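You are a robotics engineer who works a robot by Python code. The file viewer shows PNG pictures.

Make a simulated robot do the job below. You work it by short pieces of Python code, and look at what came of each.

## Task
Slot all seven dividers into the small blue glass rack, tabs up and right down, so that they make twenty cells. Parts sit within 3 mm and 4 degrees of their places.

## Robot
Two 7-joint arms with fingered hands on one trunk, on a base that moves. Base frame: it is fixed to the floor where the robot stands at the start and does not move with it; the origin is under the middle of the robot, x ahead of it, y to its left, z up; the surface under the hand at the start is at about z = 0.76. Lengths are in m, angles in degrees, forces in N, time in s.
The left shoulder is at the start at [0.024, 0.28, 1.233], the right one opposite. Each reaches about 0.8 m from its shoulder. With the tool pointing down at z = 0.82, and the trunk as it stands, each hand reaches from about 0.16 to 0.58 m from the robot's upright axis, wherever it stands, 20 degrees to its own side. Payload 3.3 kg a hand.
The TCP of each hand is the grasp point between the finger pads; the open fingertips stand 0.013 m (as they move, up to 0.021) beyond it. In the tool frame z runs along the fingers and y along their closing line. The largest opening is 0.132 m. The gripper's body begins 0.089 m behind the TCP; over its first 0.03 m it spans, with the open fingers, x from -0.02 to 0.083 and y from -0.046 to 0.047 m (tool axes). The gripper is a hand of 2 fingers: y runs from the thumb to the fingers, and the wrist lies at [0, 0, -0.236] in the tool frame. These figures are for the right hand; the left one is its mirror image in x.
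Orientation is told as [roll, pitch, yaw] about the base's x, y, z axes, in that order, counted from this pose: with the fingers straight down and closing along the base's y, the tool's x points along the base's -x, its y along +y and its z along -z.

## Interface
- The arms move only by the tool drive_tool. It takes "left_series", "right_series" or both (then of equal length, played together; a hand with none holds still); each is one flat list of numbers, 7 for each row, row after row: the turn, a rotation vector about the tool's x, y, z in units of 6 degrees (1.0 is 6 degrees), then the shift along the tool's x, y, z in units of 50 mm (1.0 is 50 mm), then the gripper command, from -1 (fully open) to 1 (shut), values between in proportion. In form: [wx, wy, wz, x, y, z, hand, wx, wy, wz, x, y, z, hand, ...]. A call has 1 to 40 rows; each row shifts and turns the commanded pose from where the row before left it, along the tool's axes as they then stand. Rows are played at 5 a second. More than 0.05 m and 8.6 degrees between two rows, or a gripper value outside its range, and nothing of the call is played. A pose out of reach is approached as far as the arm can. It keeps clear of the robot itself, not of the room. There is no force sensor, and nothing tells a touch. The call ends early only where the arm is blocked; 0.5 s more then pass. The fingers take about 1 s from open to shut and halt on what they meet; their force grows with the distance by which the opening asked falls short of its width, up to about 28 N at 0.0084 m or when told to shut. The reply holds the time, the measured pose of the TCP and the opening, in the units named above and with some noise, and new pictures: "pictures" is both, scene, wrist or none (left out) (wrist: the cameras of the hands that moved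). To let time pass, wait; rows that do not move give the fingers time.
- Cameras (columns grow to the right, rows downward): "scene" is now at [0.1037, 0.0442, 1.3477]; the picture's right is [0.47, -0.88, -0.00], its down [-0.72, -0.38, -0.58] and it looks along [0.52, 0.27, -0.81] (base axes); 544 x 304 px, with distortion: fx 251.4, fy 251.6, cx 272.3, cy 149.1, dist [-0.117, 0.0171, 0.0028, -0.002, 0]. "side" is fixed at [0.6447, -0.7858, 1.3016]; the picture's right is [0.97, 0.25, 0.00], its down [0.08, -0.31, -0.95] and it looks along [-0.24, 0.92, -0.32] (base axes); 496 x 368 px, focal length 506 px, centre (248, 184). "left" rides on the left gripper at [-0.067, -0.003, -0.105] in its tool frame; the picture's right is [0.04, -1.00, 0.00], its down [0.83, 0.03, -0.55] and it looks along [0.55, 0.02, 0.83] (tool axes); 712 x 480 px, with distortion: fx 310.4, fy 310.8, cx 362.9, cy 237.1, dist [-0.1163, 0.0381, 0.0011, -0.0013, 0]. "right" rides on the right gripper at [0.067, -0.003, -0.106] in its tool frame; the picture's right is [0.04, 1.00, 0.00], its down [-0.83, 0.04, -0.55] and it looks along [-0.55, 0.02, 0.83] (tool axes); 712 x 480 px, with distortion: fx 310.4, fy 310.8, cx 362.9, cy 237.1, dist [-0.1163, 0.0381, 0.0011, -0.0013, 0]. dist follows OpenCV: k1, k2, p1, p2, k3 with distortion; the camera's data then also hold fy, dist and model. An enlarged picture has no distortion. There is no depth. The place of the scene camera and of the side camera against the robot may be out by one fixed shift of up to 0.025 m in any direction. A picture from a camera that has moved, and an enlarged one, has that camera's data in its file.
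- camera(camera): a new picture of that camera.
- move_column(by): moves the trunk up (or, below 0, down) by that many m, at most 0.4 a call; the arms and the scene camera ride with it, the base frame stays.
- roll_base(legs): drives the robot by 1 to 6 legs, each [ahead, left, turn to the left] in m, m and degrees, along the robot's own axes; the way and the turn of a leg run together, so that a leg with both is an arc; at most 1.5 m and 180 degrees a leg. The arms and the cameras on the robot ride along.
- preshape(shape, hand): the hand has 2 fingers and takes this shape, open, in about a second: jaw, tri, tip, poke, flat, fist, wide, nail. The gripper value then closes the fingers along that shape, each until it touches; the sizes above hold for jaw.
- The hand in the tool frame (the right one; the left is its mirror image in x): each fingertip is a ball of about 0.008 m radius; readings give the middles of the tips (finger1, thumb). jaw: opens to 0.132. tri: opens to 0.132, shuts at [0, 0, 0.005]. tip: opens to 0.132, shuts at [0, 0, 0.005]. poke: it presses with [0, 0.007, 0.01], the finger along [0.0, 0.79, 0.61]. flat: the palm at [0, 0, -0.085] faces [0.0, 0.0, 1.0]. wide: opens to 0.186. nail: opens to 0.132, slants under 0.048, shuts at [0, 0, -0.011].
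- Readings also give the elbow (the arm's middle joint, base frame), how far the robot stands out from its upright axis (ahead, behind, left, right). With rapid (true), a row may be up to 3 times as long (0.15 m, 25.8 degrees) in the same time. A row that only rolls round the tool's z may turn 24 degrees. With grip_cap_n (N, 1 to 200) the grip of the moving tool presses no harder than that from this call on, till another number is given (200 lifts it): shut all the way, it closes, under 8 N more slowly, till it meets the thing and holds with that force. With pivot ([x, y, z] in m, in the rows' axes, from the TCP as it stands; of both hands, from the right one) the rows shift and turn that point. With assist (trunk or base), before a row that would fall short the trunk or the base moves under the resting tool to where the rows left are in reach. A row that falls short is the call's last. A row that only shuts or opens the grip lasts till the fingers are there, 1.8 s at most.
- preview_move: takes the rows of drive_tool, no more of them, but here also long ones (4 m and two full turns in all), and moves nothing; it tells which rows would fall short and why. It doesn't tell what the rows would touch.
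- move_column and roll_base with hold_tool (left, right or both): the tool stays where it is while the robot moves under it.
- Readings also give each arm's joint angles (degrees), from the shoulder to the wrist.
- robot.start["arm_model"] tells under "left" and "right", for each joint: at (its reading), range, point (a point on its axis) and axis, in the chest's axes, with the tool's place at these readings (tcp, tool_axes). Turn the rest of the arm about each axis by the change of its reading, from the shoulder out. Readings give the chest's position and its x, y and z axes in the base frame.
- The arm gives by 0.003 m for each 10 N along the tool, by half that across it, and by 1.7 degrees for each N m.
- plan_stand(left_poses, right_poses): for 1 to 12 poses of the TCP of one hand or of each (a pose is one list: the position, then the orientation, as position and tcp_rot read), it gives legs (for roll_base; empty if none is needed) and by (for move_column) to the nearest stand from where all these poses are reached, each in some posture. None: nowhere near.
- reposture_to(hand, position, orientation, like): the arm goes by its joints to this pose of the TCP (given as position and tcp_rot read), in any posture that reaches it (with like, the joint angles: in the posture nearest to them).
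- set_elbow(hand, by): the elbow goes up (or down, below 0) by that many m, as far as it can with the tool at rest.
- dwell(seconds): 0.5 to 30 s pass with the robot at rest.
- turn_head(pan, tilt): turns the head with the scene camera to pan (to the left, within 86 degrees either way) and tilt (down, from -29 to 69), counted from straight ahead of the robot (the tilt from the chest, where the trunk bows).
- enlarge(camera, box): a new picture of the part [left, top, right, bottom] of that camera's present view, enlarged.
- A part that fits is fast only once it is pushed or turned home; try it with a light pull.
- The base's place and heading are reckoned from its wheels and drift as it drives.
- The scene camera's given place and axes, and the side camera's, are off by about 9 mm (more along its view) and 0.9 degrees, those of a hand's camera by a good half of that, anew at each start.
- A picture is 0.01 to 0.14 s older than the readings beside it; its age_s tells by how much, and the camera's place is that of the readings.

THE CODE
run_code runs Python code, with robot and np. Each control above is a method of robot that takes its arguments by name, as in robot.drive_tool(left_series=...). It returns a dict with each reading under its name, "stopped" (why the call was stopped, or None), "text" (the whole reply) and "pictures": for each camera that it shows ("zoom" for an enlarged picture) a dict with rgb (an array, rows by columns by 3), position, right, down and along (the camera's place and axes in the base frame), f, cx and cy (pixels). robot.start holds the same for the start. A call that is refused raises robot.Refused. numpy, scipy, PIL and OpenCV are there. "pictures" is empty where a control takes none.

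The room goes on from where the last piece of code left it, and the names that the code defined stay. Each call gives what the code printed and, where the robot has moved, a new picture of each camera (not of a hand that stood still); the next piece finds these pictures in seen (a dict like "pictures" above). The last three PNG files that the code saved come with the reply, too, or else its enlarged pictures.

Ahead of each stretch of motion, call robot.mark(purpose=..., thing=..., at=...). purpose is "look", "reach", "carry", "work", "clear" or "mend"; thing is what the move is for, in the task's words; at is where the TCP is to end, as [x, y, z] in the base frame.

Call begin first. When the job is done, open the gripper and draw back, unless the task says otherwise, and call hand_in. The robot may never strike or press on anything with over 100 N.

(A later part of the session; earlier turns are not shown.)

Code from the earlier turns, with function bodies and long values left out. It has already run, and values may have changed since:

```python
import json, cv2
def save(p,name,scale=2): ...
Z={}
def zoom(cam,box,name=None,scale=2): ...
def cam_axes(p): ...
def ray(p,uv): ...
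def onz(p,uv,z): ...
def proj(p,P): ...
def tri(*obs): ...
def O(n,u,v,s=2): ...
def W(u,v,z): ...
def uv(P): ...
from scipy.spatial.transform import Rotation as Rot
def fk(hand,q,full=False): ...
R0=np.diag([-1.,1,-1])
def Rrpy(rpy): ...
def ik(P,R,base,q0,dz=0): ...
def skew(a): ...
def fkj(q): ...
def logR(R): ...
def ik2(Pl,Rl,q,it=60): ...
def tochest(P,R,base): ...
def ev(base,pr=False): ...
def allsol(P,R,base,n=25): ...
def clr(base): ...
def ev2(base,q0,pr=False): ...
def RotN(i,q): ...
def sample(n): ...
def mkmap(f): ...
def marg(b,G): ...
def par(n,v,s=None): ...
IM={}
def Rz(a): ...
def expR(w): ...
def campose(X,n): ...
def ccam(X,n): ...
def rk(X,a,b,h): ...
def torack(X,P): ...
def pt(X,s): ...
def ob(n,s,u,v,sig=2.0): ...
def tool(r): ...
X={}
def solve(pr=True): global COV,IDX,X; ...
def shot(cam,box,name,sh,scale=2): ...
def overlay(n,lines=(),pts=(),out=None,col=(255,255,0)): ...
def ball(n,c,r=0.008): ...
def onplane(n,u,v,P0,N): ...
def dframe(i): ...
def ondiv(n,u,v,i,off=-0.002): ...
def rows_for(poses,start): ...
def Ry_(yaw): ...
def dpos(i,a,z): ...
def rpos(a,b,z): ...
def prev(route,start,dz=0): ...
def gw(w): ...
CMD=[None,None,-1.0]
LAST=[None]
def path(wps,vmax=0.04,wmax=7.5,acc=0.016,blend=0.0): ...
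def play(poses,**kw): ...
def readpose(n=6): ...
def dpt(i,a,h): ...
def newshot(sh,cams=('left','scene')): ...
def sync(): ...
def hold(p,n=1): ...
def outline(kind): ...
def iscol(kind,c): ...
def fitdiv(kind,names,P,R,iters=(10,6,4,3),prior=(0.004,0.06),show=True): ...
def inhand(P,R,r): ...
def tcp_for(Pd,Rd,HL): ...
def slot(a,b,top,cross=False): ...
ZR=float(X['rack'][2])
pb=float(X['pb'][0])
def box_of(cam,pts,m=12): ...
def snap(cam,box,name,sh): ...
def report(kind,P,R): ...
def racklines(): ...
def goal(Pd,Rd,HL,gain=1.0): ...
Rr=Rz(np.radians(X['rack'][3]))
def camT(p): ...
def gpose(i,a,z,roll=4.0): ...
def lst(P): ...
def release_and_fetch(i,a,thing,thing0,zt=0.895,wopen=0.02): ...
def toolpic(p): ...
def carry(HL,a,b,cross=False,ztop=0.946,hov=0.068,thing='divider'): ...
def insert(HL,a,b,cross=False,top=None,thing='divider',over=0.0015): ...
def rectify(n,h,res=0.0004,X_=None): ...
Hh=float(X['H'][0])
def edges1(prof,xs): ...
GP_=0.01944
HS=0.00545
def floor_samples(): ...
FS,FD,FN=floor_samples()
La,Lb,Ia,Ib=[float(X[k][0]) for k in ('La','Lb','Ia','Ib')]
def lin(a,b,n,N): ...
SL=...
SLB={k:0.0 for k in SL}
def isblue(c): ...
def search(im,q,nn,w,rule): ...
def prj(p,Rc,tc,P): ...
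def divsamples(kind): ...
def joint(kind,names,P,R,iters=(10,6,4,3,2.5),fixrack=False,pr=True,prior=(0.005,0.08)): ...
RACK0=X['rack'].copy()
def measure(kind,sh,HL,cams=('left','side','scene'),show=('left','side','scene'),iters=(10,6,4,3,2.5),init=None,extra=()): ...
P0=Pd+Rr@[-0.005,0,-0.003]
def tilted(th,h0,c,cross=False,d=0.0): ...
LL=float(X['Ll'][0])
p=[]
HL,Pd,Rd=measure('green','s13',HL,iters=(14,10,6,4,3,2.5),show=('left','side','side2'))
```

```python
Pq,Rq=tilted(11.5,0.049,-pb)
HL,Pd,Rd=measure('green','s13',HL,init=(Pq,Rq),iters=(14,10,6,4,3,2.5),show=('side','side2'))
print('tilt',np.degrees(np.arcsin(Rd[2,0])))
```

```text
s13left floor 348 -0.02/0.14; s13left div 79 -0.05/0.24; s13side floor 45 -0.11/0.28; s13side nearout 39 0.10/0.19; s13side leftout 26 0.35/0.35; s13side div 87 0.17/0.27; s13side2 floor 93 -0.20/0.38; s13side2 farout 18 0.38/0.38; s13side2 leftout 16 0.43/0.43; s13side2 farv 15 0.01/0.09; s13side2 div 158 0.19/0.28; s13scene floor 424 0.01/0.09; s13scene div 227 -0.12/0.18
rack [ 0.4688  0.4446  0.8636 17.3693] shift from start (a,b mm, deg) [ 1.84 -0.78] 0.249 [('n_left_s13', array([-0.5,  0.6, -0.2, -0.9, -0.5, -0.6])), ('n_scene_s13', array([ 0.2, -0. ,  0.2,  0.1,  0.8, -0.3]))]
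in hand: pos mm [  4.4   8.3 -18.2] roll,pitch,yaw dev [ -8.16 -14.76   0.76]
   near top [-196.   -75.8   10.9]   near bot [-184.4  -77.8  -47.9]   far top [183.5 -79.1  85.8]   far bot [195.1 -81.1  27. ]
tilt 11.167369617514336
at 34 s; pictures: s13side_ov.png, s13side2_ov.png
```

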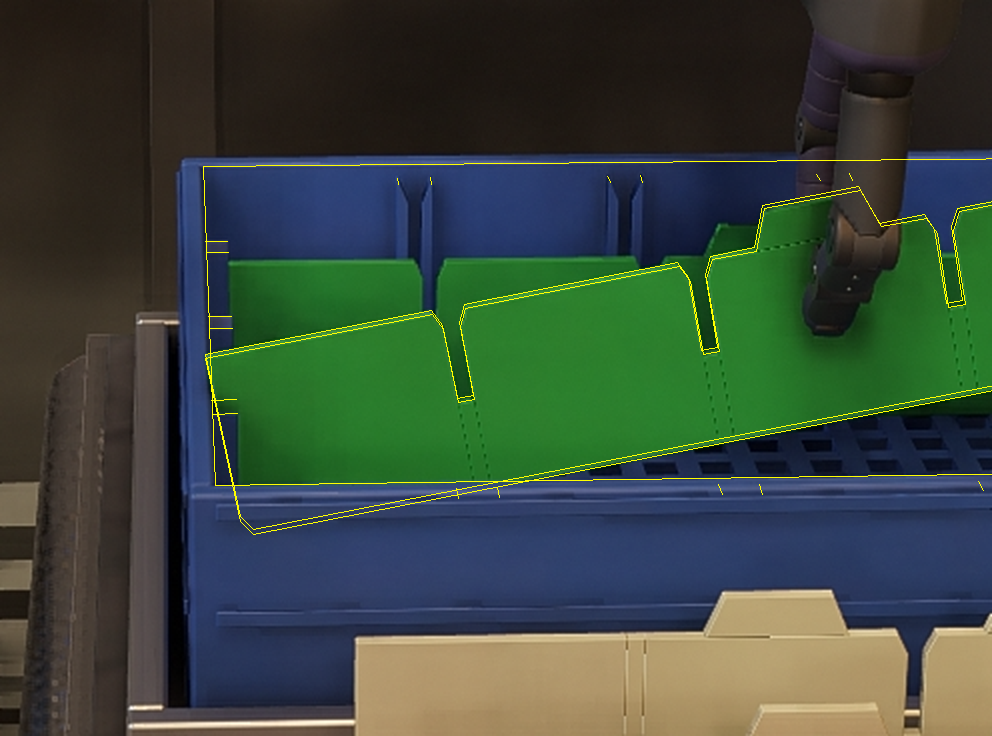

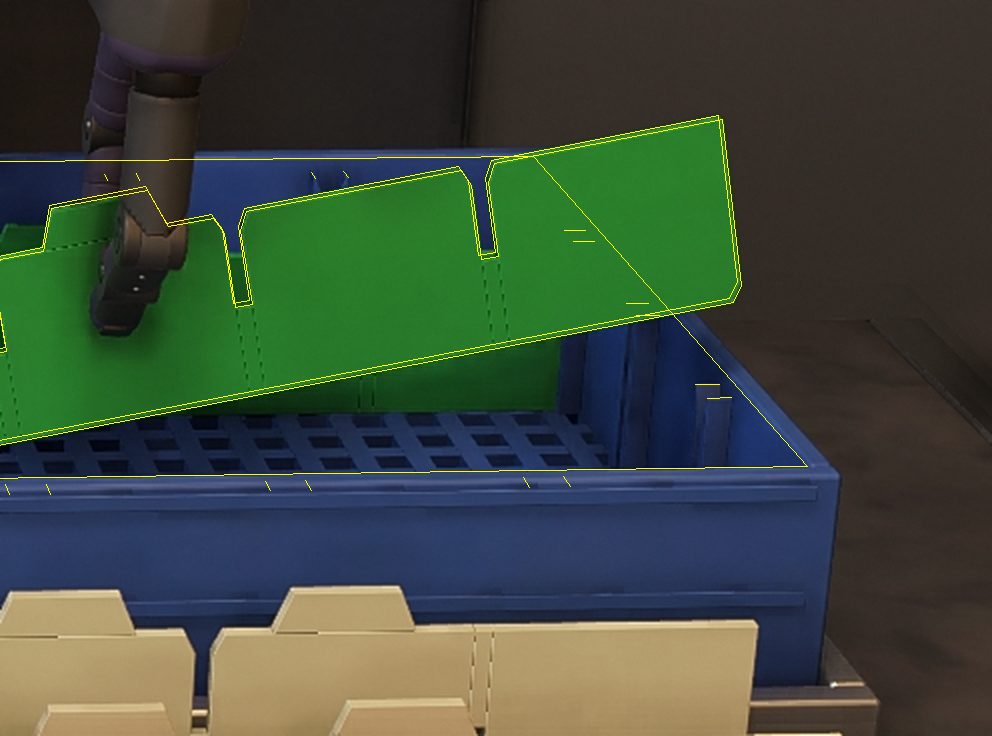

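```python
Rr=Rz(np.radians(X['rack'][3]))
def rot_about(C,axis,deg,P,R):
    Q=expR(np.array(axis)*np.radians(deg));return C+Q@(P-C),Q@R
Cn=rk(X,-Ia,-pb,0)
p=[]
for d in (0.8,2.0,3.3,4.2,4.5):
    P,R=rot_about(Cn,Rr[:,1],d,CMD[0],CMD[1]);p.append((P+Rr@[0.0005,0.0003*d,0],R,1.0))
robot.mark(purpose='mend',thing='green divider',at=lst(p[-1][0]))
r=play(hold(p))
HL,Pd,Rd=measure('green','s14',HL,iters=(14,10,6,4,3,2.5),show=('side','side2'))
print('tilt',np.degrees(np.arcsin(Rd[2,0])))
```

```text
t 35.4 rows 6 stopped None pos [0.4933 0.3667 0.8774] err mm [-0.2 -1.8  1.4] rot [6.4, 8.4, 16.6] rot err [ 0.19  0.02 -0.17] w 0.0028 [[0.001, 0.0129, 0.0062], [0.0003, -0.0015, 0.0009]] q [90.6, 61.8, -123.5, 84.5, -66.6, 6.8, -122.6]
s14left floor 338 -0.02/0.15; s14left div 77 -0.03/0.19; s14side floor 5 -0.10/0.27; s14side nearout 39 0.33/0.33; s14side leftout 26 -0.00/0.15; s14side div 46 0.02/0.28; s14side2 floor 48 -0.13/0.57; s14side2 farout 20 0.23/0.23; s14side2 leftout 16 0.06/0.22; s14side2 farv 15 0.40/0.40; s14side2 div 152 0.06/0.16; s14scene floor 419 0.01/0.10; s14scene div 211 -0.09/0.21
rack [ 0.4686  0.4456  0.8636 17.3995] shift from start (a,b mm, deg) [1.96 0.17] 0.28 [('n_left_s14', array([ 0.6,  0.6,  0. , -0.9,  0.4,  0.1])), ('n_scene_s14', array([-0. , -0. ,  0.1,  0.3, -0.1, -0.4]))]
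in hand: pos mm [  5.8   8.3 -18.8] roll,pitch,yaw dev [ -7.98 -15.31   1.31]
   near top [-194.8  -76.    10.7]   near bot [-187.6  -77.7  -48.9]   far top [189.2 -76.9  57.4]   far bot [196.4 -78.6  -2.1]
tilt 6.938250497160848
at 35 s; pictures: scene, left, side, s14side_ov.png, s14side2_ov.png
```

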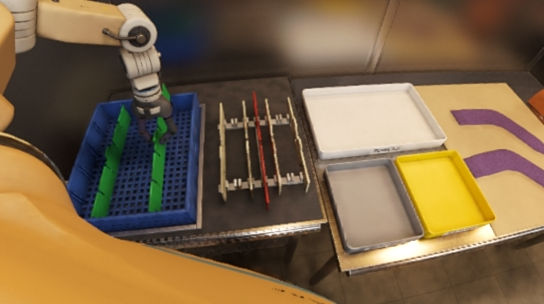

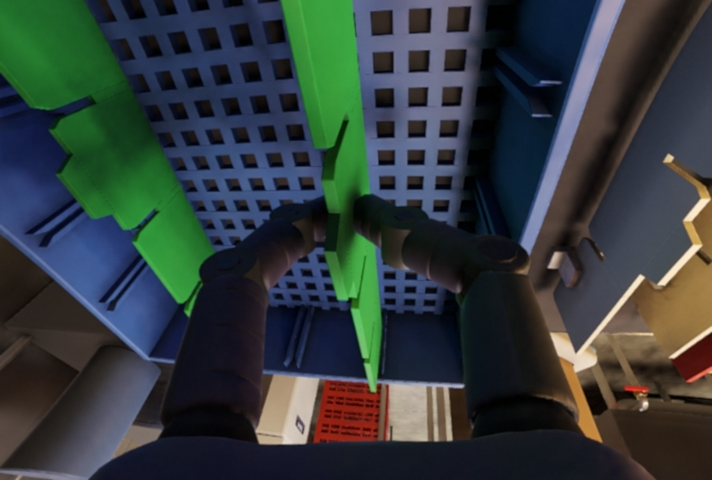

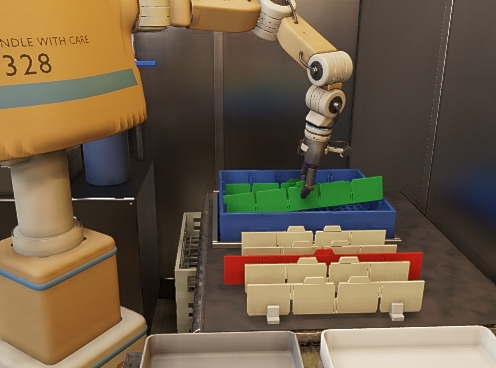

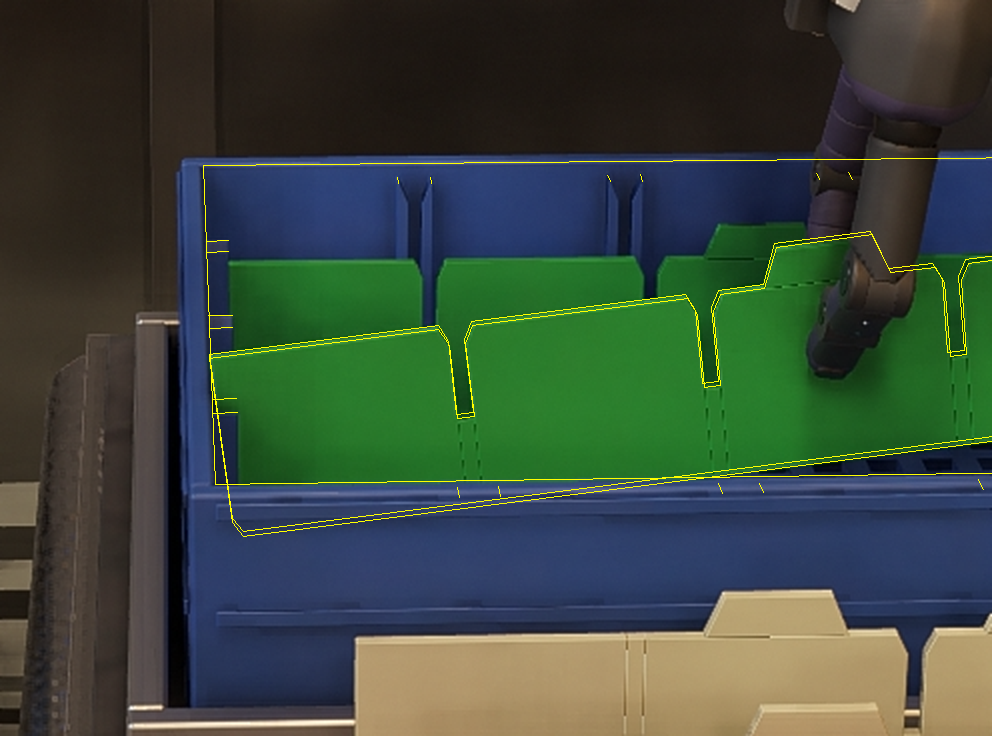

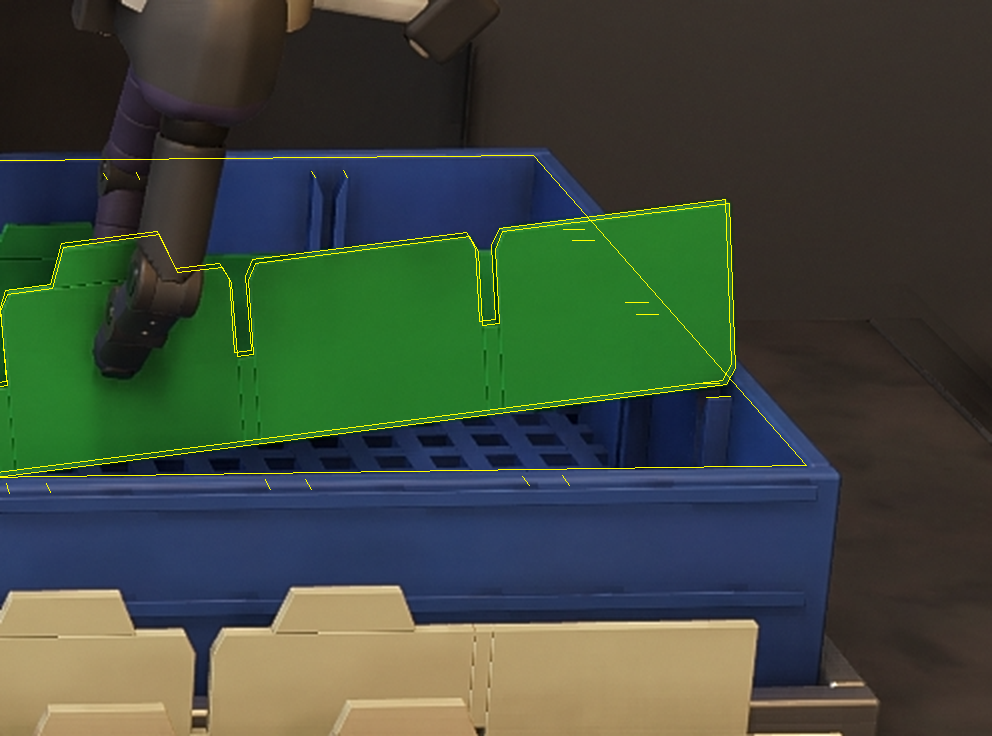

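```python
r=play([(CMD[0],CMD[1],gw(0.028))])
HL,Pd,Rd=measure('green','s15',HL,init=(Pd,Rd),iters=(14,10,6,4,3,2.5),show=('side','side2'))
print('tilt',np.degrees(np.arcsin(Rd[2,0])))
```

```text
t 36.6 rows 1 stopped None pos [0.4937 0.3666 0.8769] err mm [ 0.2 -1.9  0.9] rot [6.2, 8.5, 16.5] rot err [-0.03  0.06 -0.24] w 0.0293 [[0.0005, 0.0223, 0.0048], [-0.0001, -0.0221, 0.0044]] q [90.5, 61.8, -123.5, 84.4, -66.4, 6.9, -122.7]
s15left floor 383 0.01/0.16; s15left div 75 -0.03/0.17; s15side floor 2 0.76/0.79; s15side nearout 39 0.22/0.26; s15side leftout 25 0.04/0.22; s15side div 33 0.07/0.32; s15side2 floor 40 -0.15/0.39; s15side2 farout 20 0.27/0.27; s15side2 leftout 15 0.16/0.26; s15side2 farv 15 0.32/0.32; s15side2 div 139 0.09/0.20; s15scene floor 420 0.01/0.11; s15scene div 228 -0.08/0.16
rack [ 0.4686  0.4454  0.8636 17.3891] shift from start (a,b mm, deg) [ 1.94 -0.01] 0.269 [('n_left_s15', array([ 0.1,  0.7, -0.2, -1. , -0.1, -0.3])), ('n_scene_s15', array([ 0. , -0. ,  0.1,  0.2,  0.1, -0.4]))]
in hand: pos mm [  6.3   7.1 -16.2] roll,pitch,yaw dev [ -6.44 -16.37   1.52]
   near top [-194.8  -76.6    4.3]   near bot [-186.6  -76.9  -55.1]   far top [188.4 -78.1  57.6]   far bot [196.6 -78.4  -1.8]
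tilt 7.9176200905176
at 37 s; pictures: scene, left, side, s15side_ov.png, s15side2_ov.png
```

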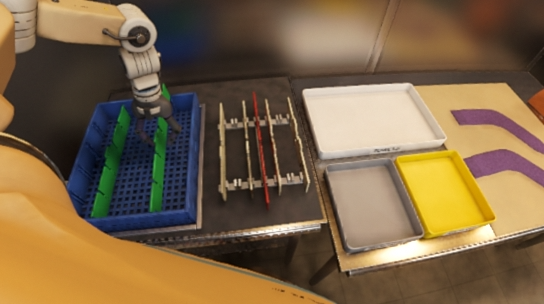

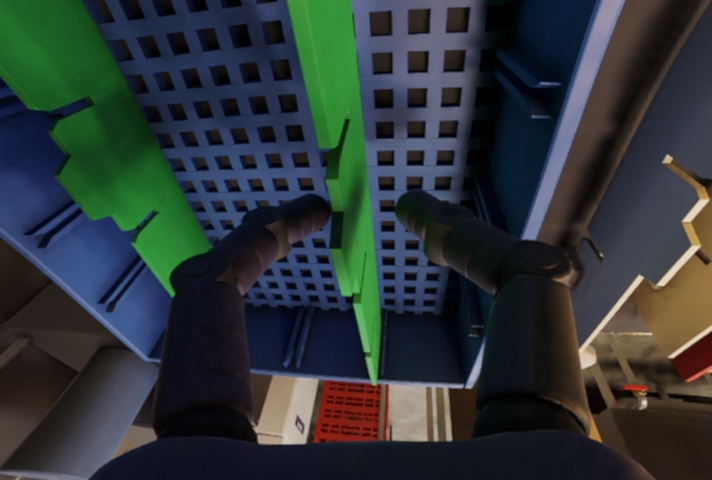

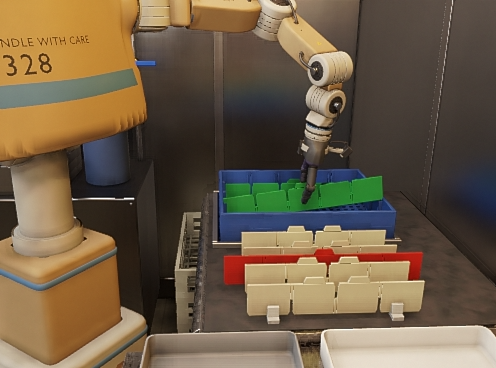

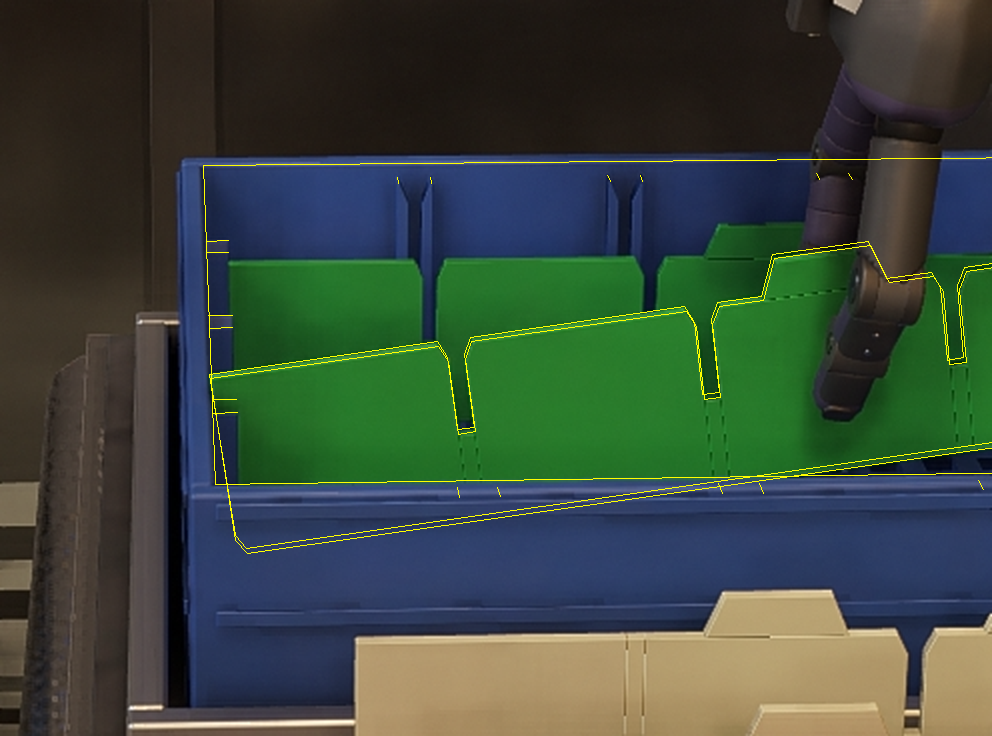

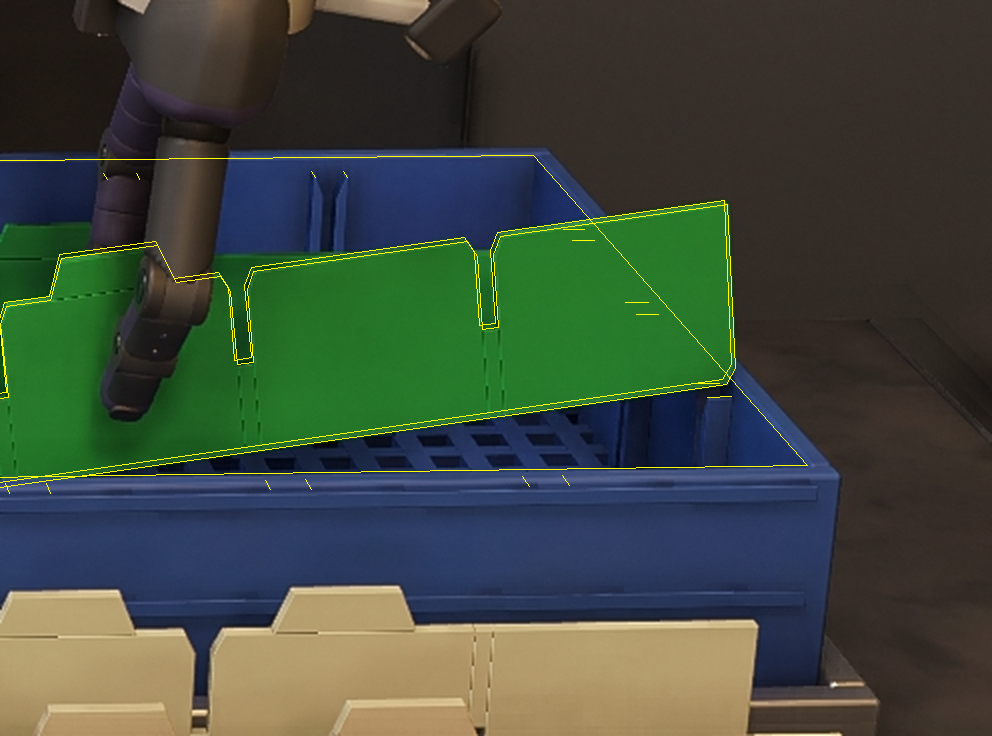

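```python
Rr=Rz(np.radians(X['rack'][3]))
Bp=Pd+Rd@[-0.088,0,-0.010]
Rt=Rr@Rot.from_euler('xy',[4.5,-1],degrees=True).as_matrix()@R0
Pg=Bp-Rt@[0,0,0.0042]
off=CMD[0]-tool(LAST[0])[0]
p=path([(Pg+off*0.7,Rt,gw(0.022))],acc=0.008)
print(np.round([torack(X,q[0]) for q in p],4))
print(robot.preview_move(left_series=rows_for(p+[(p[-1][0]+[0,0,0.035],Rt,1),(p[-1][0]+[0,0,-0.035],Rt,1)],CMD[:2]))['text'][:200])
```

```text
[[-0.0038 -0.0806  0.0125]
 [-0.0148 -0.08    0.0125]
 [-0.0322 -0.0791  0.0125]
 [-0.056  -0.0779  0.0125]
 [-0.0734 -0.0769  0.0125]
 [-0.0844 -0.0764  0.0125]
 [-0.0889 -0.0761  0.0125]]
every row is in reach
left fingertips at the last pose, as now bent (base frame): [[0.399, 0.367, 0.838], [0.412, 0.325, 0.835]]
at 37 s; pictures: scene, side
```

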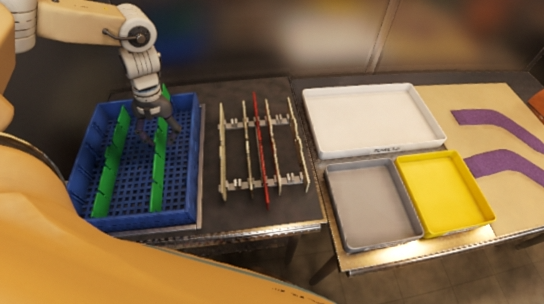

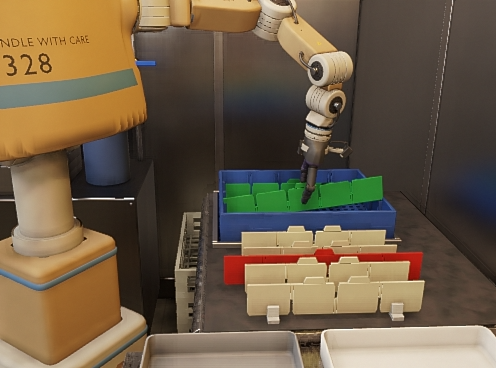

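```python
robot.mark(purpose='mend',thing='green divider',at=lst(Pg))
r=play(hold(p))
HL,Pd,Rd=measure('green','s16',HL,init=(Pd,Rd),show=('left',))
Pt,Rt=tool(r);mid=Pt+Rt@np.mean(r['left_fingertips'],0);print('tips middle in divider frame',(mid-Pd)@Rd*1000)
```

```text
t 39.0 rows 8 stopped None pos [0.4044 0.3482 0.8754] err mm [-2.2  2.  -0.7] rot [4.6, -1.1, 17.2] rot err [ 0.13 -0.07 -0.19] w 0.0217 [[0.0004, 0.0177, 0.0047], [-0.0002, -0.0182, 0.0049]] q [88.6, 77.2, -122.9, 120.5, -63.6, -19.5, -104.2]
s16left floor 275 -0.13/0.19; s16left div 74 -0.04/0.16; s16side floor 4 -0.07/0.25; s16side nearout 39 0.30/0.33; s16side leftout 26 0.02/0.07; s16side div 54 0.07/0.33; s16side2 floor 40 -0.16/0.41; s16side2 farout 20 0.17/0.17; s16side2 leftout 20 0.10/0.18; s16side2 farv 15 0.21/0.21; s16side2 div 143 0.09/0.21; s16scene floor 272 0.00/0.09; s16scene div 240 -0.06/0.13
rack [ 0.4687  0.4454  0.8636 17.3791] shift from start (a,b mm, deg) [2.01 0.01] 0.259 [('n_left_s16', array([ 0.2,  0.7, -0.1, -1. ,  0.2, -0.2])), ('n_scene_s16', array([ 0. , -0. ,  0.1,  0. ,  0.1, -0. ]))]
in hand: pos mm [-87.4  -2.1 -17.8] roll,pitch,yaw dev [-5.01 -6.82  0.21]
   near top [-195.   -76.7    4.4]   near bot [-186.7  -77.2  -55.1]   far top [188.2 -78.1  57.7]   far bot [196.5 -78.6  -1.7]
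tips middle in divider frame [-89.542    3.7113 -11.7619]
at 39 s; pictures: scene, left, side, s16left_ov.png
```

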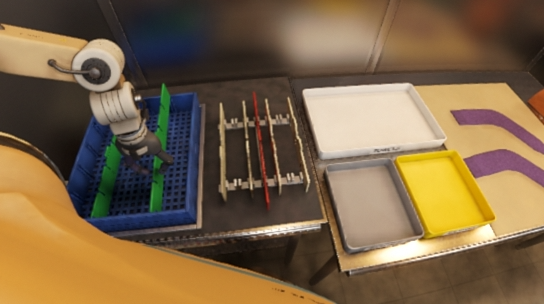

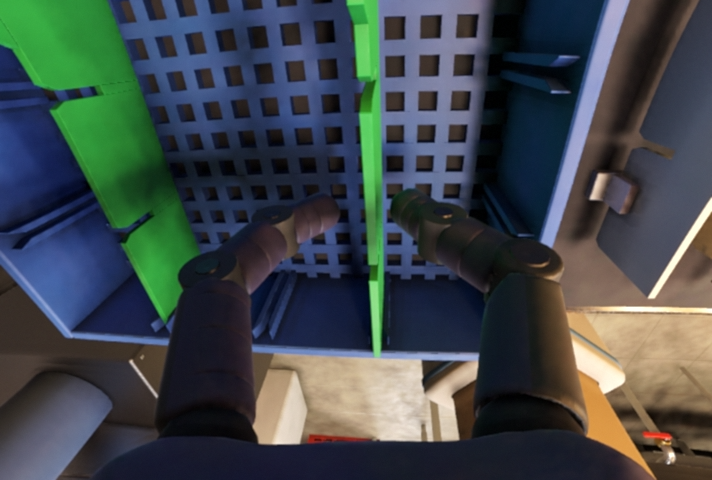

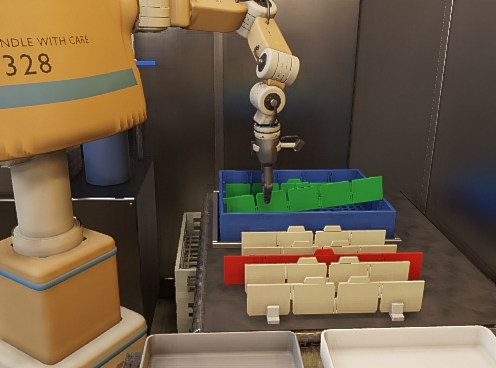

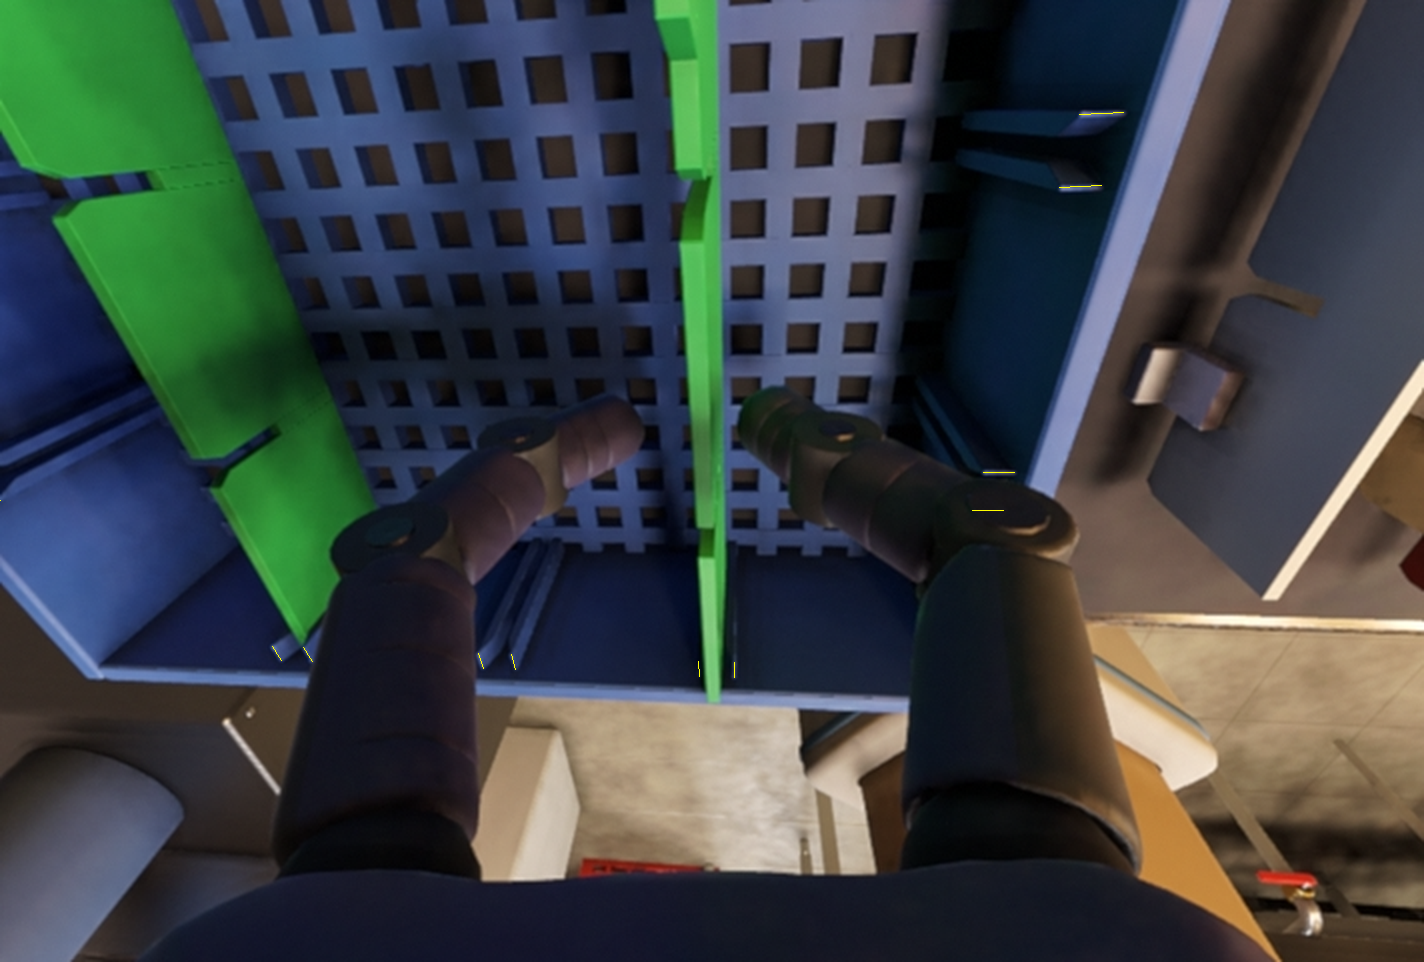

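```python
Pn=CMD[0]+Rr@[0,-0.0035,0]
r=play([(Pn,CMD[1],gw(0.016)),(Pn,CMD[1],1.0)],grip_cap_n=8)
HL,Pd,Rd=measure('green','s17',HL,init=(Pd,Rd),show=('left',))
Pt,Rt=tool(r);mid=Pt+Rt@np.mean(r['left_fingertips'],0);print('tips middle in divider frame',(mid-Pd)@Rd*1000)
```

```text
t 40.5 rows 2 stopped None pos [0.4055 0.3442 0.8755] err mm [-2.1  1.3 -0.6] rot [4.6, -1.1, 17.2] rot err [ 0.13 -0.07 -0.19] w 0.0007 [[-0.0001, 0.0078, 0.0047], [0.0002, -0.0084, 0.0047]] q [88.3, 76.3, -122.8, 120.6, -63.6, -19.6, -103.2]
s17left floor 263 -0.13/0.17; s17left div 76 -0.06/0.19; s17side floor 2 -0.25/0.25; s17side nearout 39 0.23/0.28; s17side leftout 26 0.14/0.14; s17side div 55 0.08/0.35; s17side2 floor 40 -0.14/0.37; s17side2 farout 20 0.24/0.24; s17side2 leftout 20 0.24/0.24; s17side2 farv 15 0.17/0.17; s17side2 div 143 0.05/0.15; s17scene floor 275 0.01/0.09; s17scene div 242 -0.05/0.11
rack [ 0.4687  0.4451  0.8636 17.3676] shift from start (a,b mm, deg) [ 1.93 -0.32] 0.248 [('n_left_s17', array([-0.2,  0.1, -0.2, -0.4, -0.2, -0.4])), ('n_scene_s17', array([ 0.1,  0. ,  0.1,  0.1,  0.4, -0.2]))]
in hand: pos mm [-87.4   1.3 -17.3] roll,pitch,yaw dev [-4.49 -6.92  0.18]
   near top [-195.   -76.9    4. ]   near bot [-186.6  -76.8  -55.4]   far top [188.1 -78.7  58. ]   far bot [196.5 -78.6  -1.4]
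tips middle in divider frame [-89.4833  -0.0241 -11.3839]
at 40 s; pictures: scene, left, side, s17left_ov.png
```

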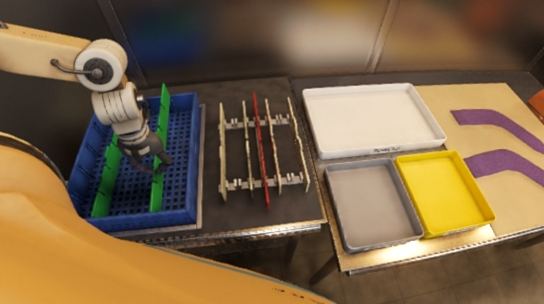

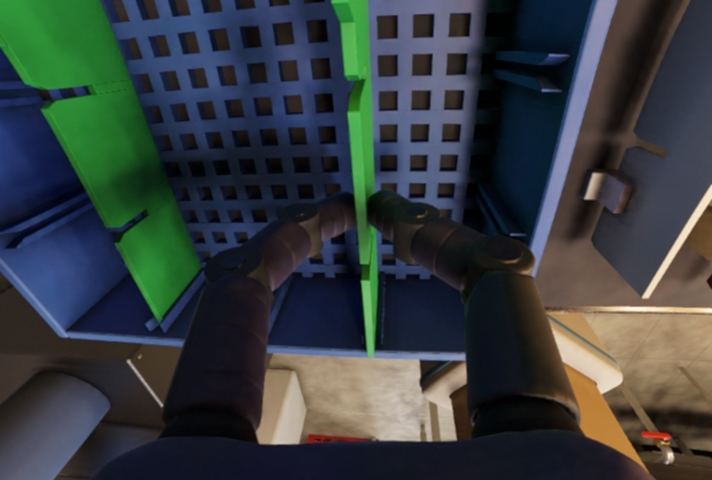

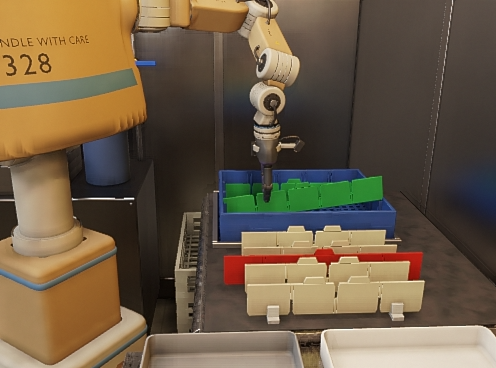

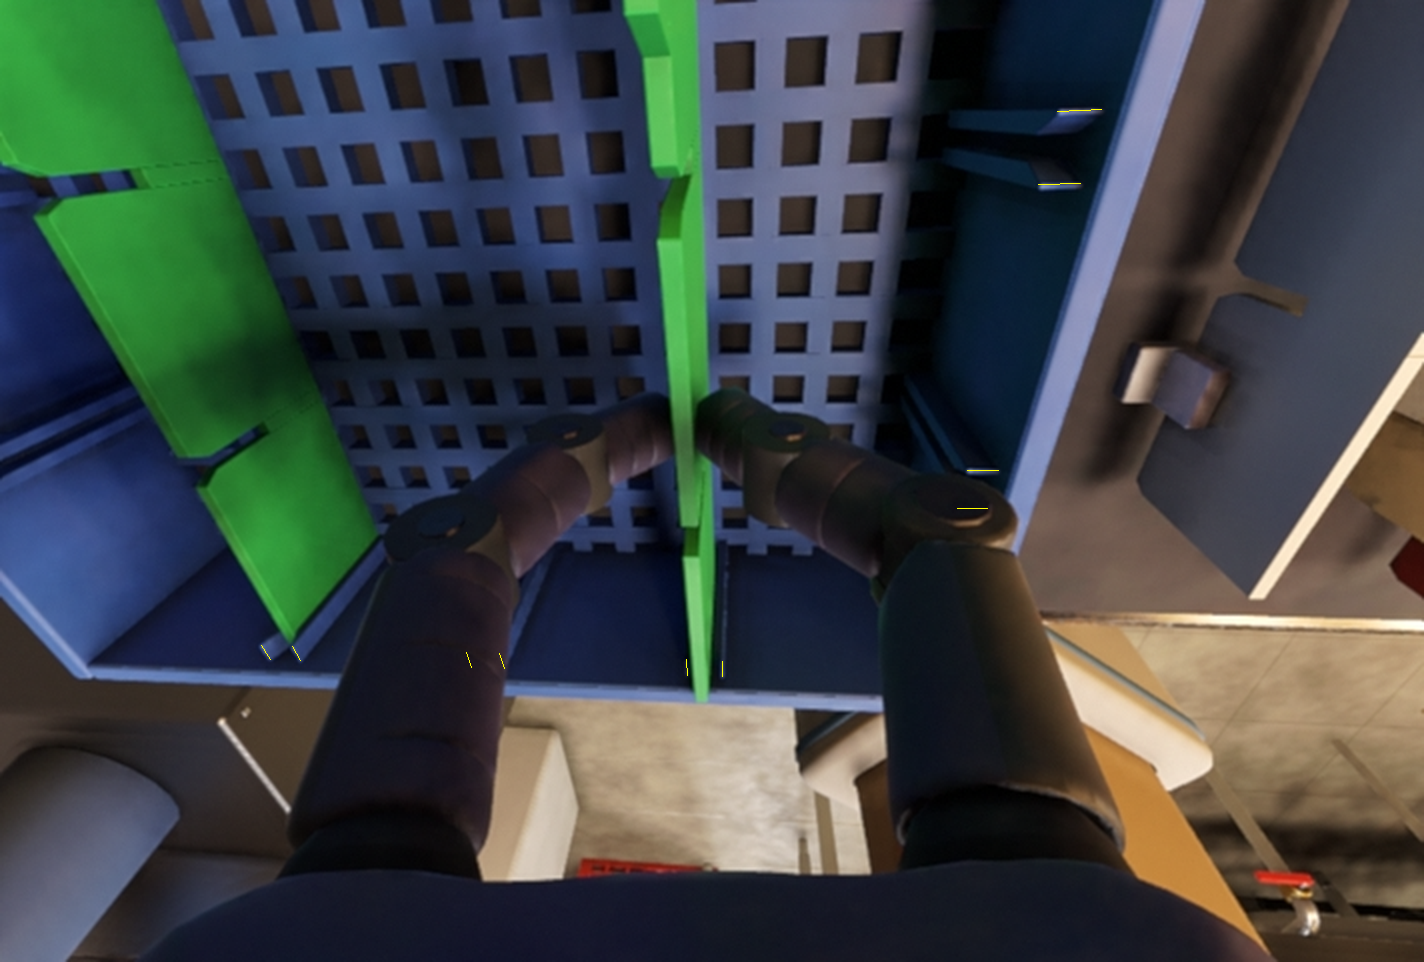

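```python
p=[]
for th,hf in [(7.3,-0.0012),(6.0,-0.0016),(4.5,-0.0025),(3.0,-0.0038),(1.8,-0.0055),(1.0,-0.007)]:
    t=np.radians(th);h0=hf+0.06*np.cos(t)-LL/2*np.sin(t)
    Pq,Rq=tilted(th,h0,-pb,d=(LL/np.cos(t)-2*Ia)/2+0.0005)
    p.append((*goal(Pq,Rq,HL),1.0))
print(np.round([torack(X,q[0]) for q in [CMD]+p],4),np.degrees(logR(p[0][1]@CMD[1].T)))
robot.mark(purpose='mend',thing='green divider',at=lst(p[-1][0]))
r=play(hold(p))
HL,Pd,Rd=measure('green','s18',HL,iters=(14,10,6,4,3,2.5),show=('side','side2'))
print('tilt',np.degrees(np.arcsin(Rd[2,0])))
```

```text
[[-0.0888 -0.0793  0.0125]
 [-0.0887 -0.0797  0.0163]
 [-0.0892 -0.0797  0.0224]
 [-0.0894 -0.0797  0.029 ]
 [-0.0892 -0.0797  0.0352]
 [-0.0887 -0.0797  0.0394]
 [-0.0882 -0.0797  0.0419]] [-0.3235  0.6567  0.2562]
t 42.0 rows 7 stopped None pos [0.4068 0.3429 0.9047] err mm [-1.6  0.2 -0.8] rot [4.3, 6.1, 17.6] rot err [-0.12  0.04 -0.03] w 0.0014 [[-0.0001, 0.0078, 0.0047], [-0.0006, -0.0077, 0.0039]] q [93.6, 77.0, -119.2, 117.1, -71.9, -6.4, -105.6]
s18left floor 297 -0.07/0.14; s18left div 19 0.08/0.20; s18side floor 87 -0.19/0.37; s18side nearout 40 0.12/0.27; s18side leftout 26 0.20/0.20; s18side div 189 0.07/0.19; s18side2 floor 61 -0.22/0.36; s18side2 farout 27 0.30/0.30; s18side2 leftout 20 0.29/0.29; s18side2 farv 15 -0.01/0.08; s18side2 div 160 0.08/0.27; s18scene floor 327 0.01/0.11; s18scene div 238 -0.10/0.15
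rack [ 0.4687  0.4449  0.8636 17.3822] shift from start (a,b mm, deg) [ 1.82 -0.52] 0.262 [('n_left_s18', array([-0.2,  0.1, -0.3, -0.2, -0.2,  0.2])), ('n_scene_s18', array([ 0.2,  0. ,  0.2,  0.1,  0.6, -0.1]))]
in hand: pos mm [-89.6   0.8 -13.9] roll,pitch,yaw dev [-3.2  -3.76  0.08]
   near top [-192.2  -79.2   53.4]   near bot [-194.7  -78.    -6.6]   far top [194.3 -78.4  37.6]   far bot [191.9 -77.2 -22.4]
tilt -2.343841996971237
at 42 s; pictures: scene, left, side, s18side_ov.png, s18side2_ov.png
```

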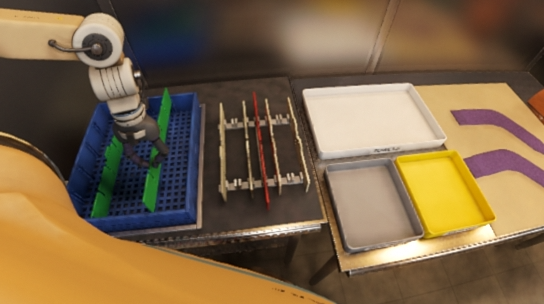

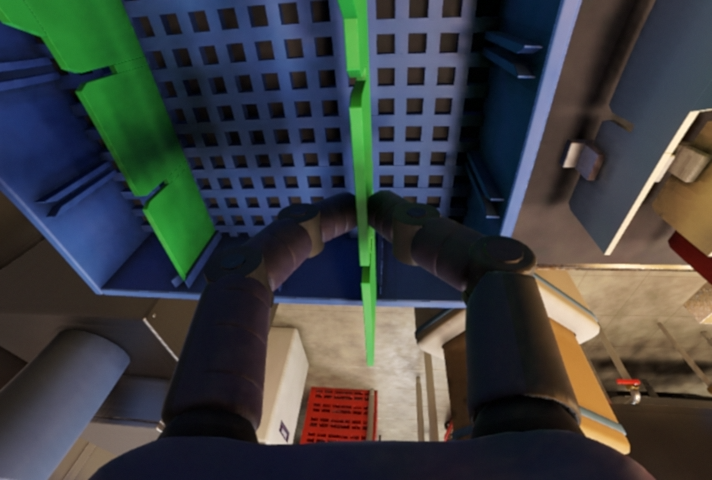

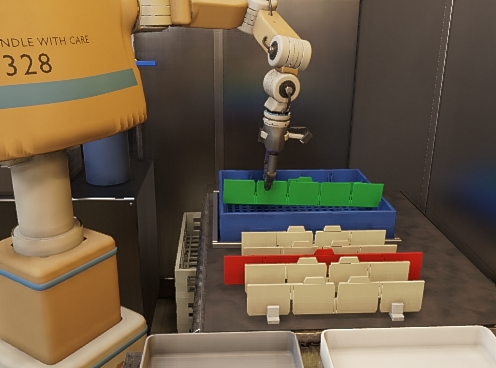

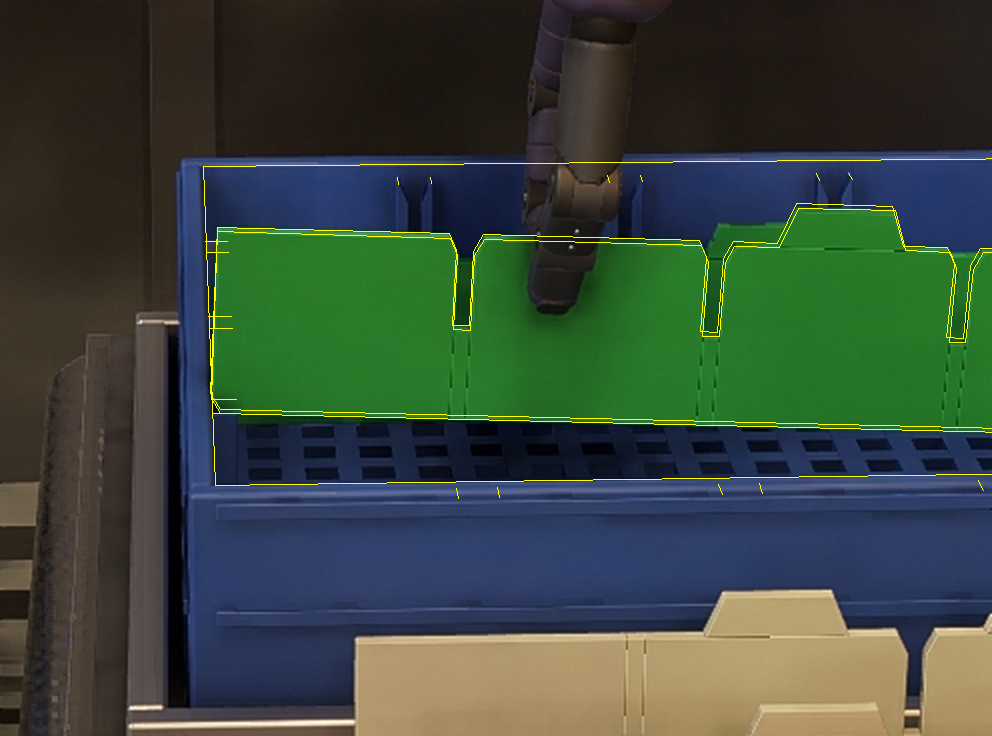

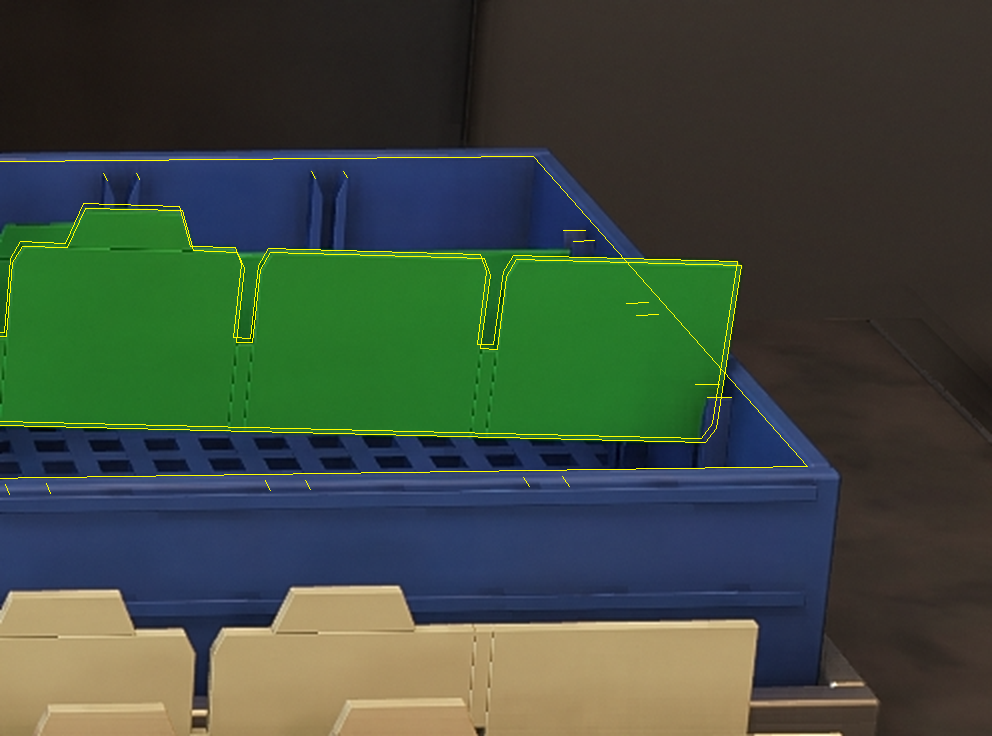

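```python
p=[]
for th,h0 in [(-2.1,0.043),(-1.7,0.038),(-1.2,0.031),(-0.8,0.024),(-0.6,0.020)]:
    Pq,Rq=tilted(th,h0,-pb,d=0.0003)
    Rq=Rq@Rot.from_euler('x',0.6,degrees=True).as_matrix()
    p.append((*goal(Pq,Rq,HL),1.0))
print(np.round([torack(X,q[0]) for q in [CMD]+p],4),np.degrees(logR(p[0][1]@CMD[1].T)))
robot.mark(purpose='work',thing='green divider',at=lst(p[-1][0]))
r=play(hold(p))
HL,Pd,Rd=measure('green','s19',HL,iters=(14,10,6,4,3,2.5),show=('side','side2'))
print('tilt',np.degrees(np.arcsin(Rd[2,0])))
```

```text
[[-0.0881 -0.0795  0.0419]
 [-0.0873 -0.0783  0.039 ]
 [-0.0877 -0.0783  0.0333]
 [-0.0881 -0.0783  0.0255]
 [-0.0884 -0.0783  0.0179]
 [-0.0885 -0.0783  0.0136]] [-0.3934 -0.3792 -0.1029]
t 43.5 rows 6 stopped None pos [0.4076 0.3438 0.8765] err mm [-0.   0.1 -0.7] rot [3.8, 4.3, 17.5] rot err [-0.11 -0.01  0.03] w 0.0014 [[-0.0001, 0.0078, 0.0047], [-0.0006, -0.0077, 0.0039]] q [88.3, 75.9, -120.8, 115.3, -64.9, -11.1, -107.3]
s19left floor 271 -0.13/0.20; s19left div 110 -0.03/0.22; s19side nearout 40 0.37/0.38; s19side leftout 26 0.05/0.09; s19side div 27 -0.04/0.16; s19side2 farout 38 0.14/0.14; s19side2 leftout 20 0.09/0.14; s19side2 farv 15 0.04/0.05; s19side2 div 32 0.02/0.30; s19scene floor 295 0.01/0.17; s19scene div 218 -0.06/0.12
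rack [ 0.4687  0.4454  0.8636 17.3716] shift from start (a,b mm, deg) [ 1.96 -0.07] 0.252 [('n_left_s19', array([ 0. ,  0.6, -0.1, -0.9,  0.2,  0.1])), ('n_scene_s19', array([ 0.1, -0. ,  0.2,  0.1,  0.5,  0.1]))]
in hand: pos mm [-89.1   1.5 -10.7] roll,pitch,yaw dev [-3.62 -1.84 -0.  ]
   near top [-192.2  -77.9   25.3]   near bot [-194.8  -77.8  -34.7]   far top [194.3 -77.5   8.6]   far bot [191.8 -77.3 -51.3]
tilt -2.4615459906386064
at 44 s; pictures: scene, left, side, s19side_ov.png, s19side2_ov.png
```

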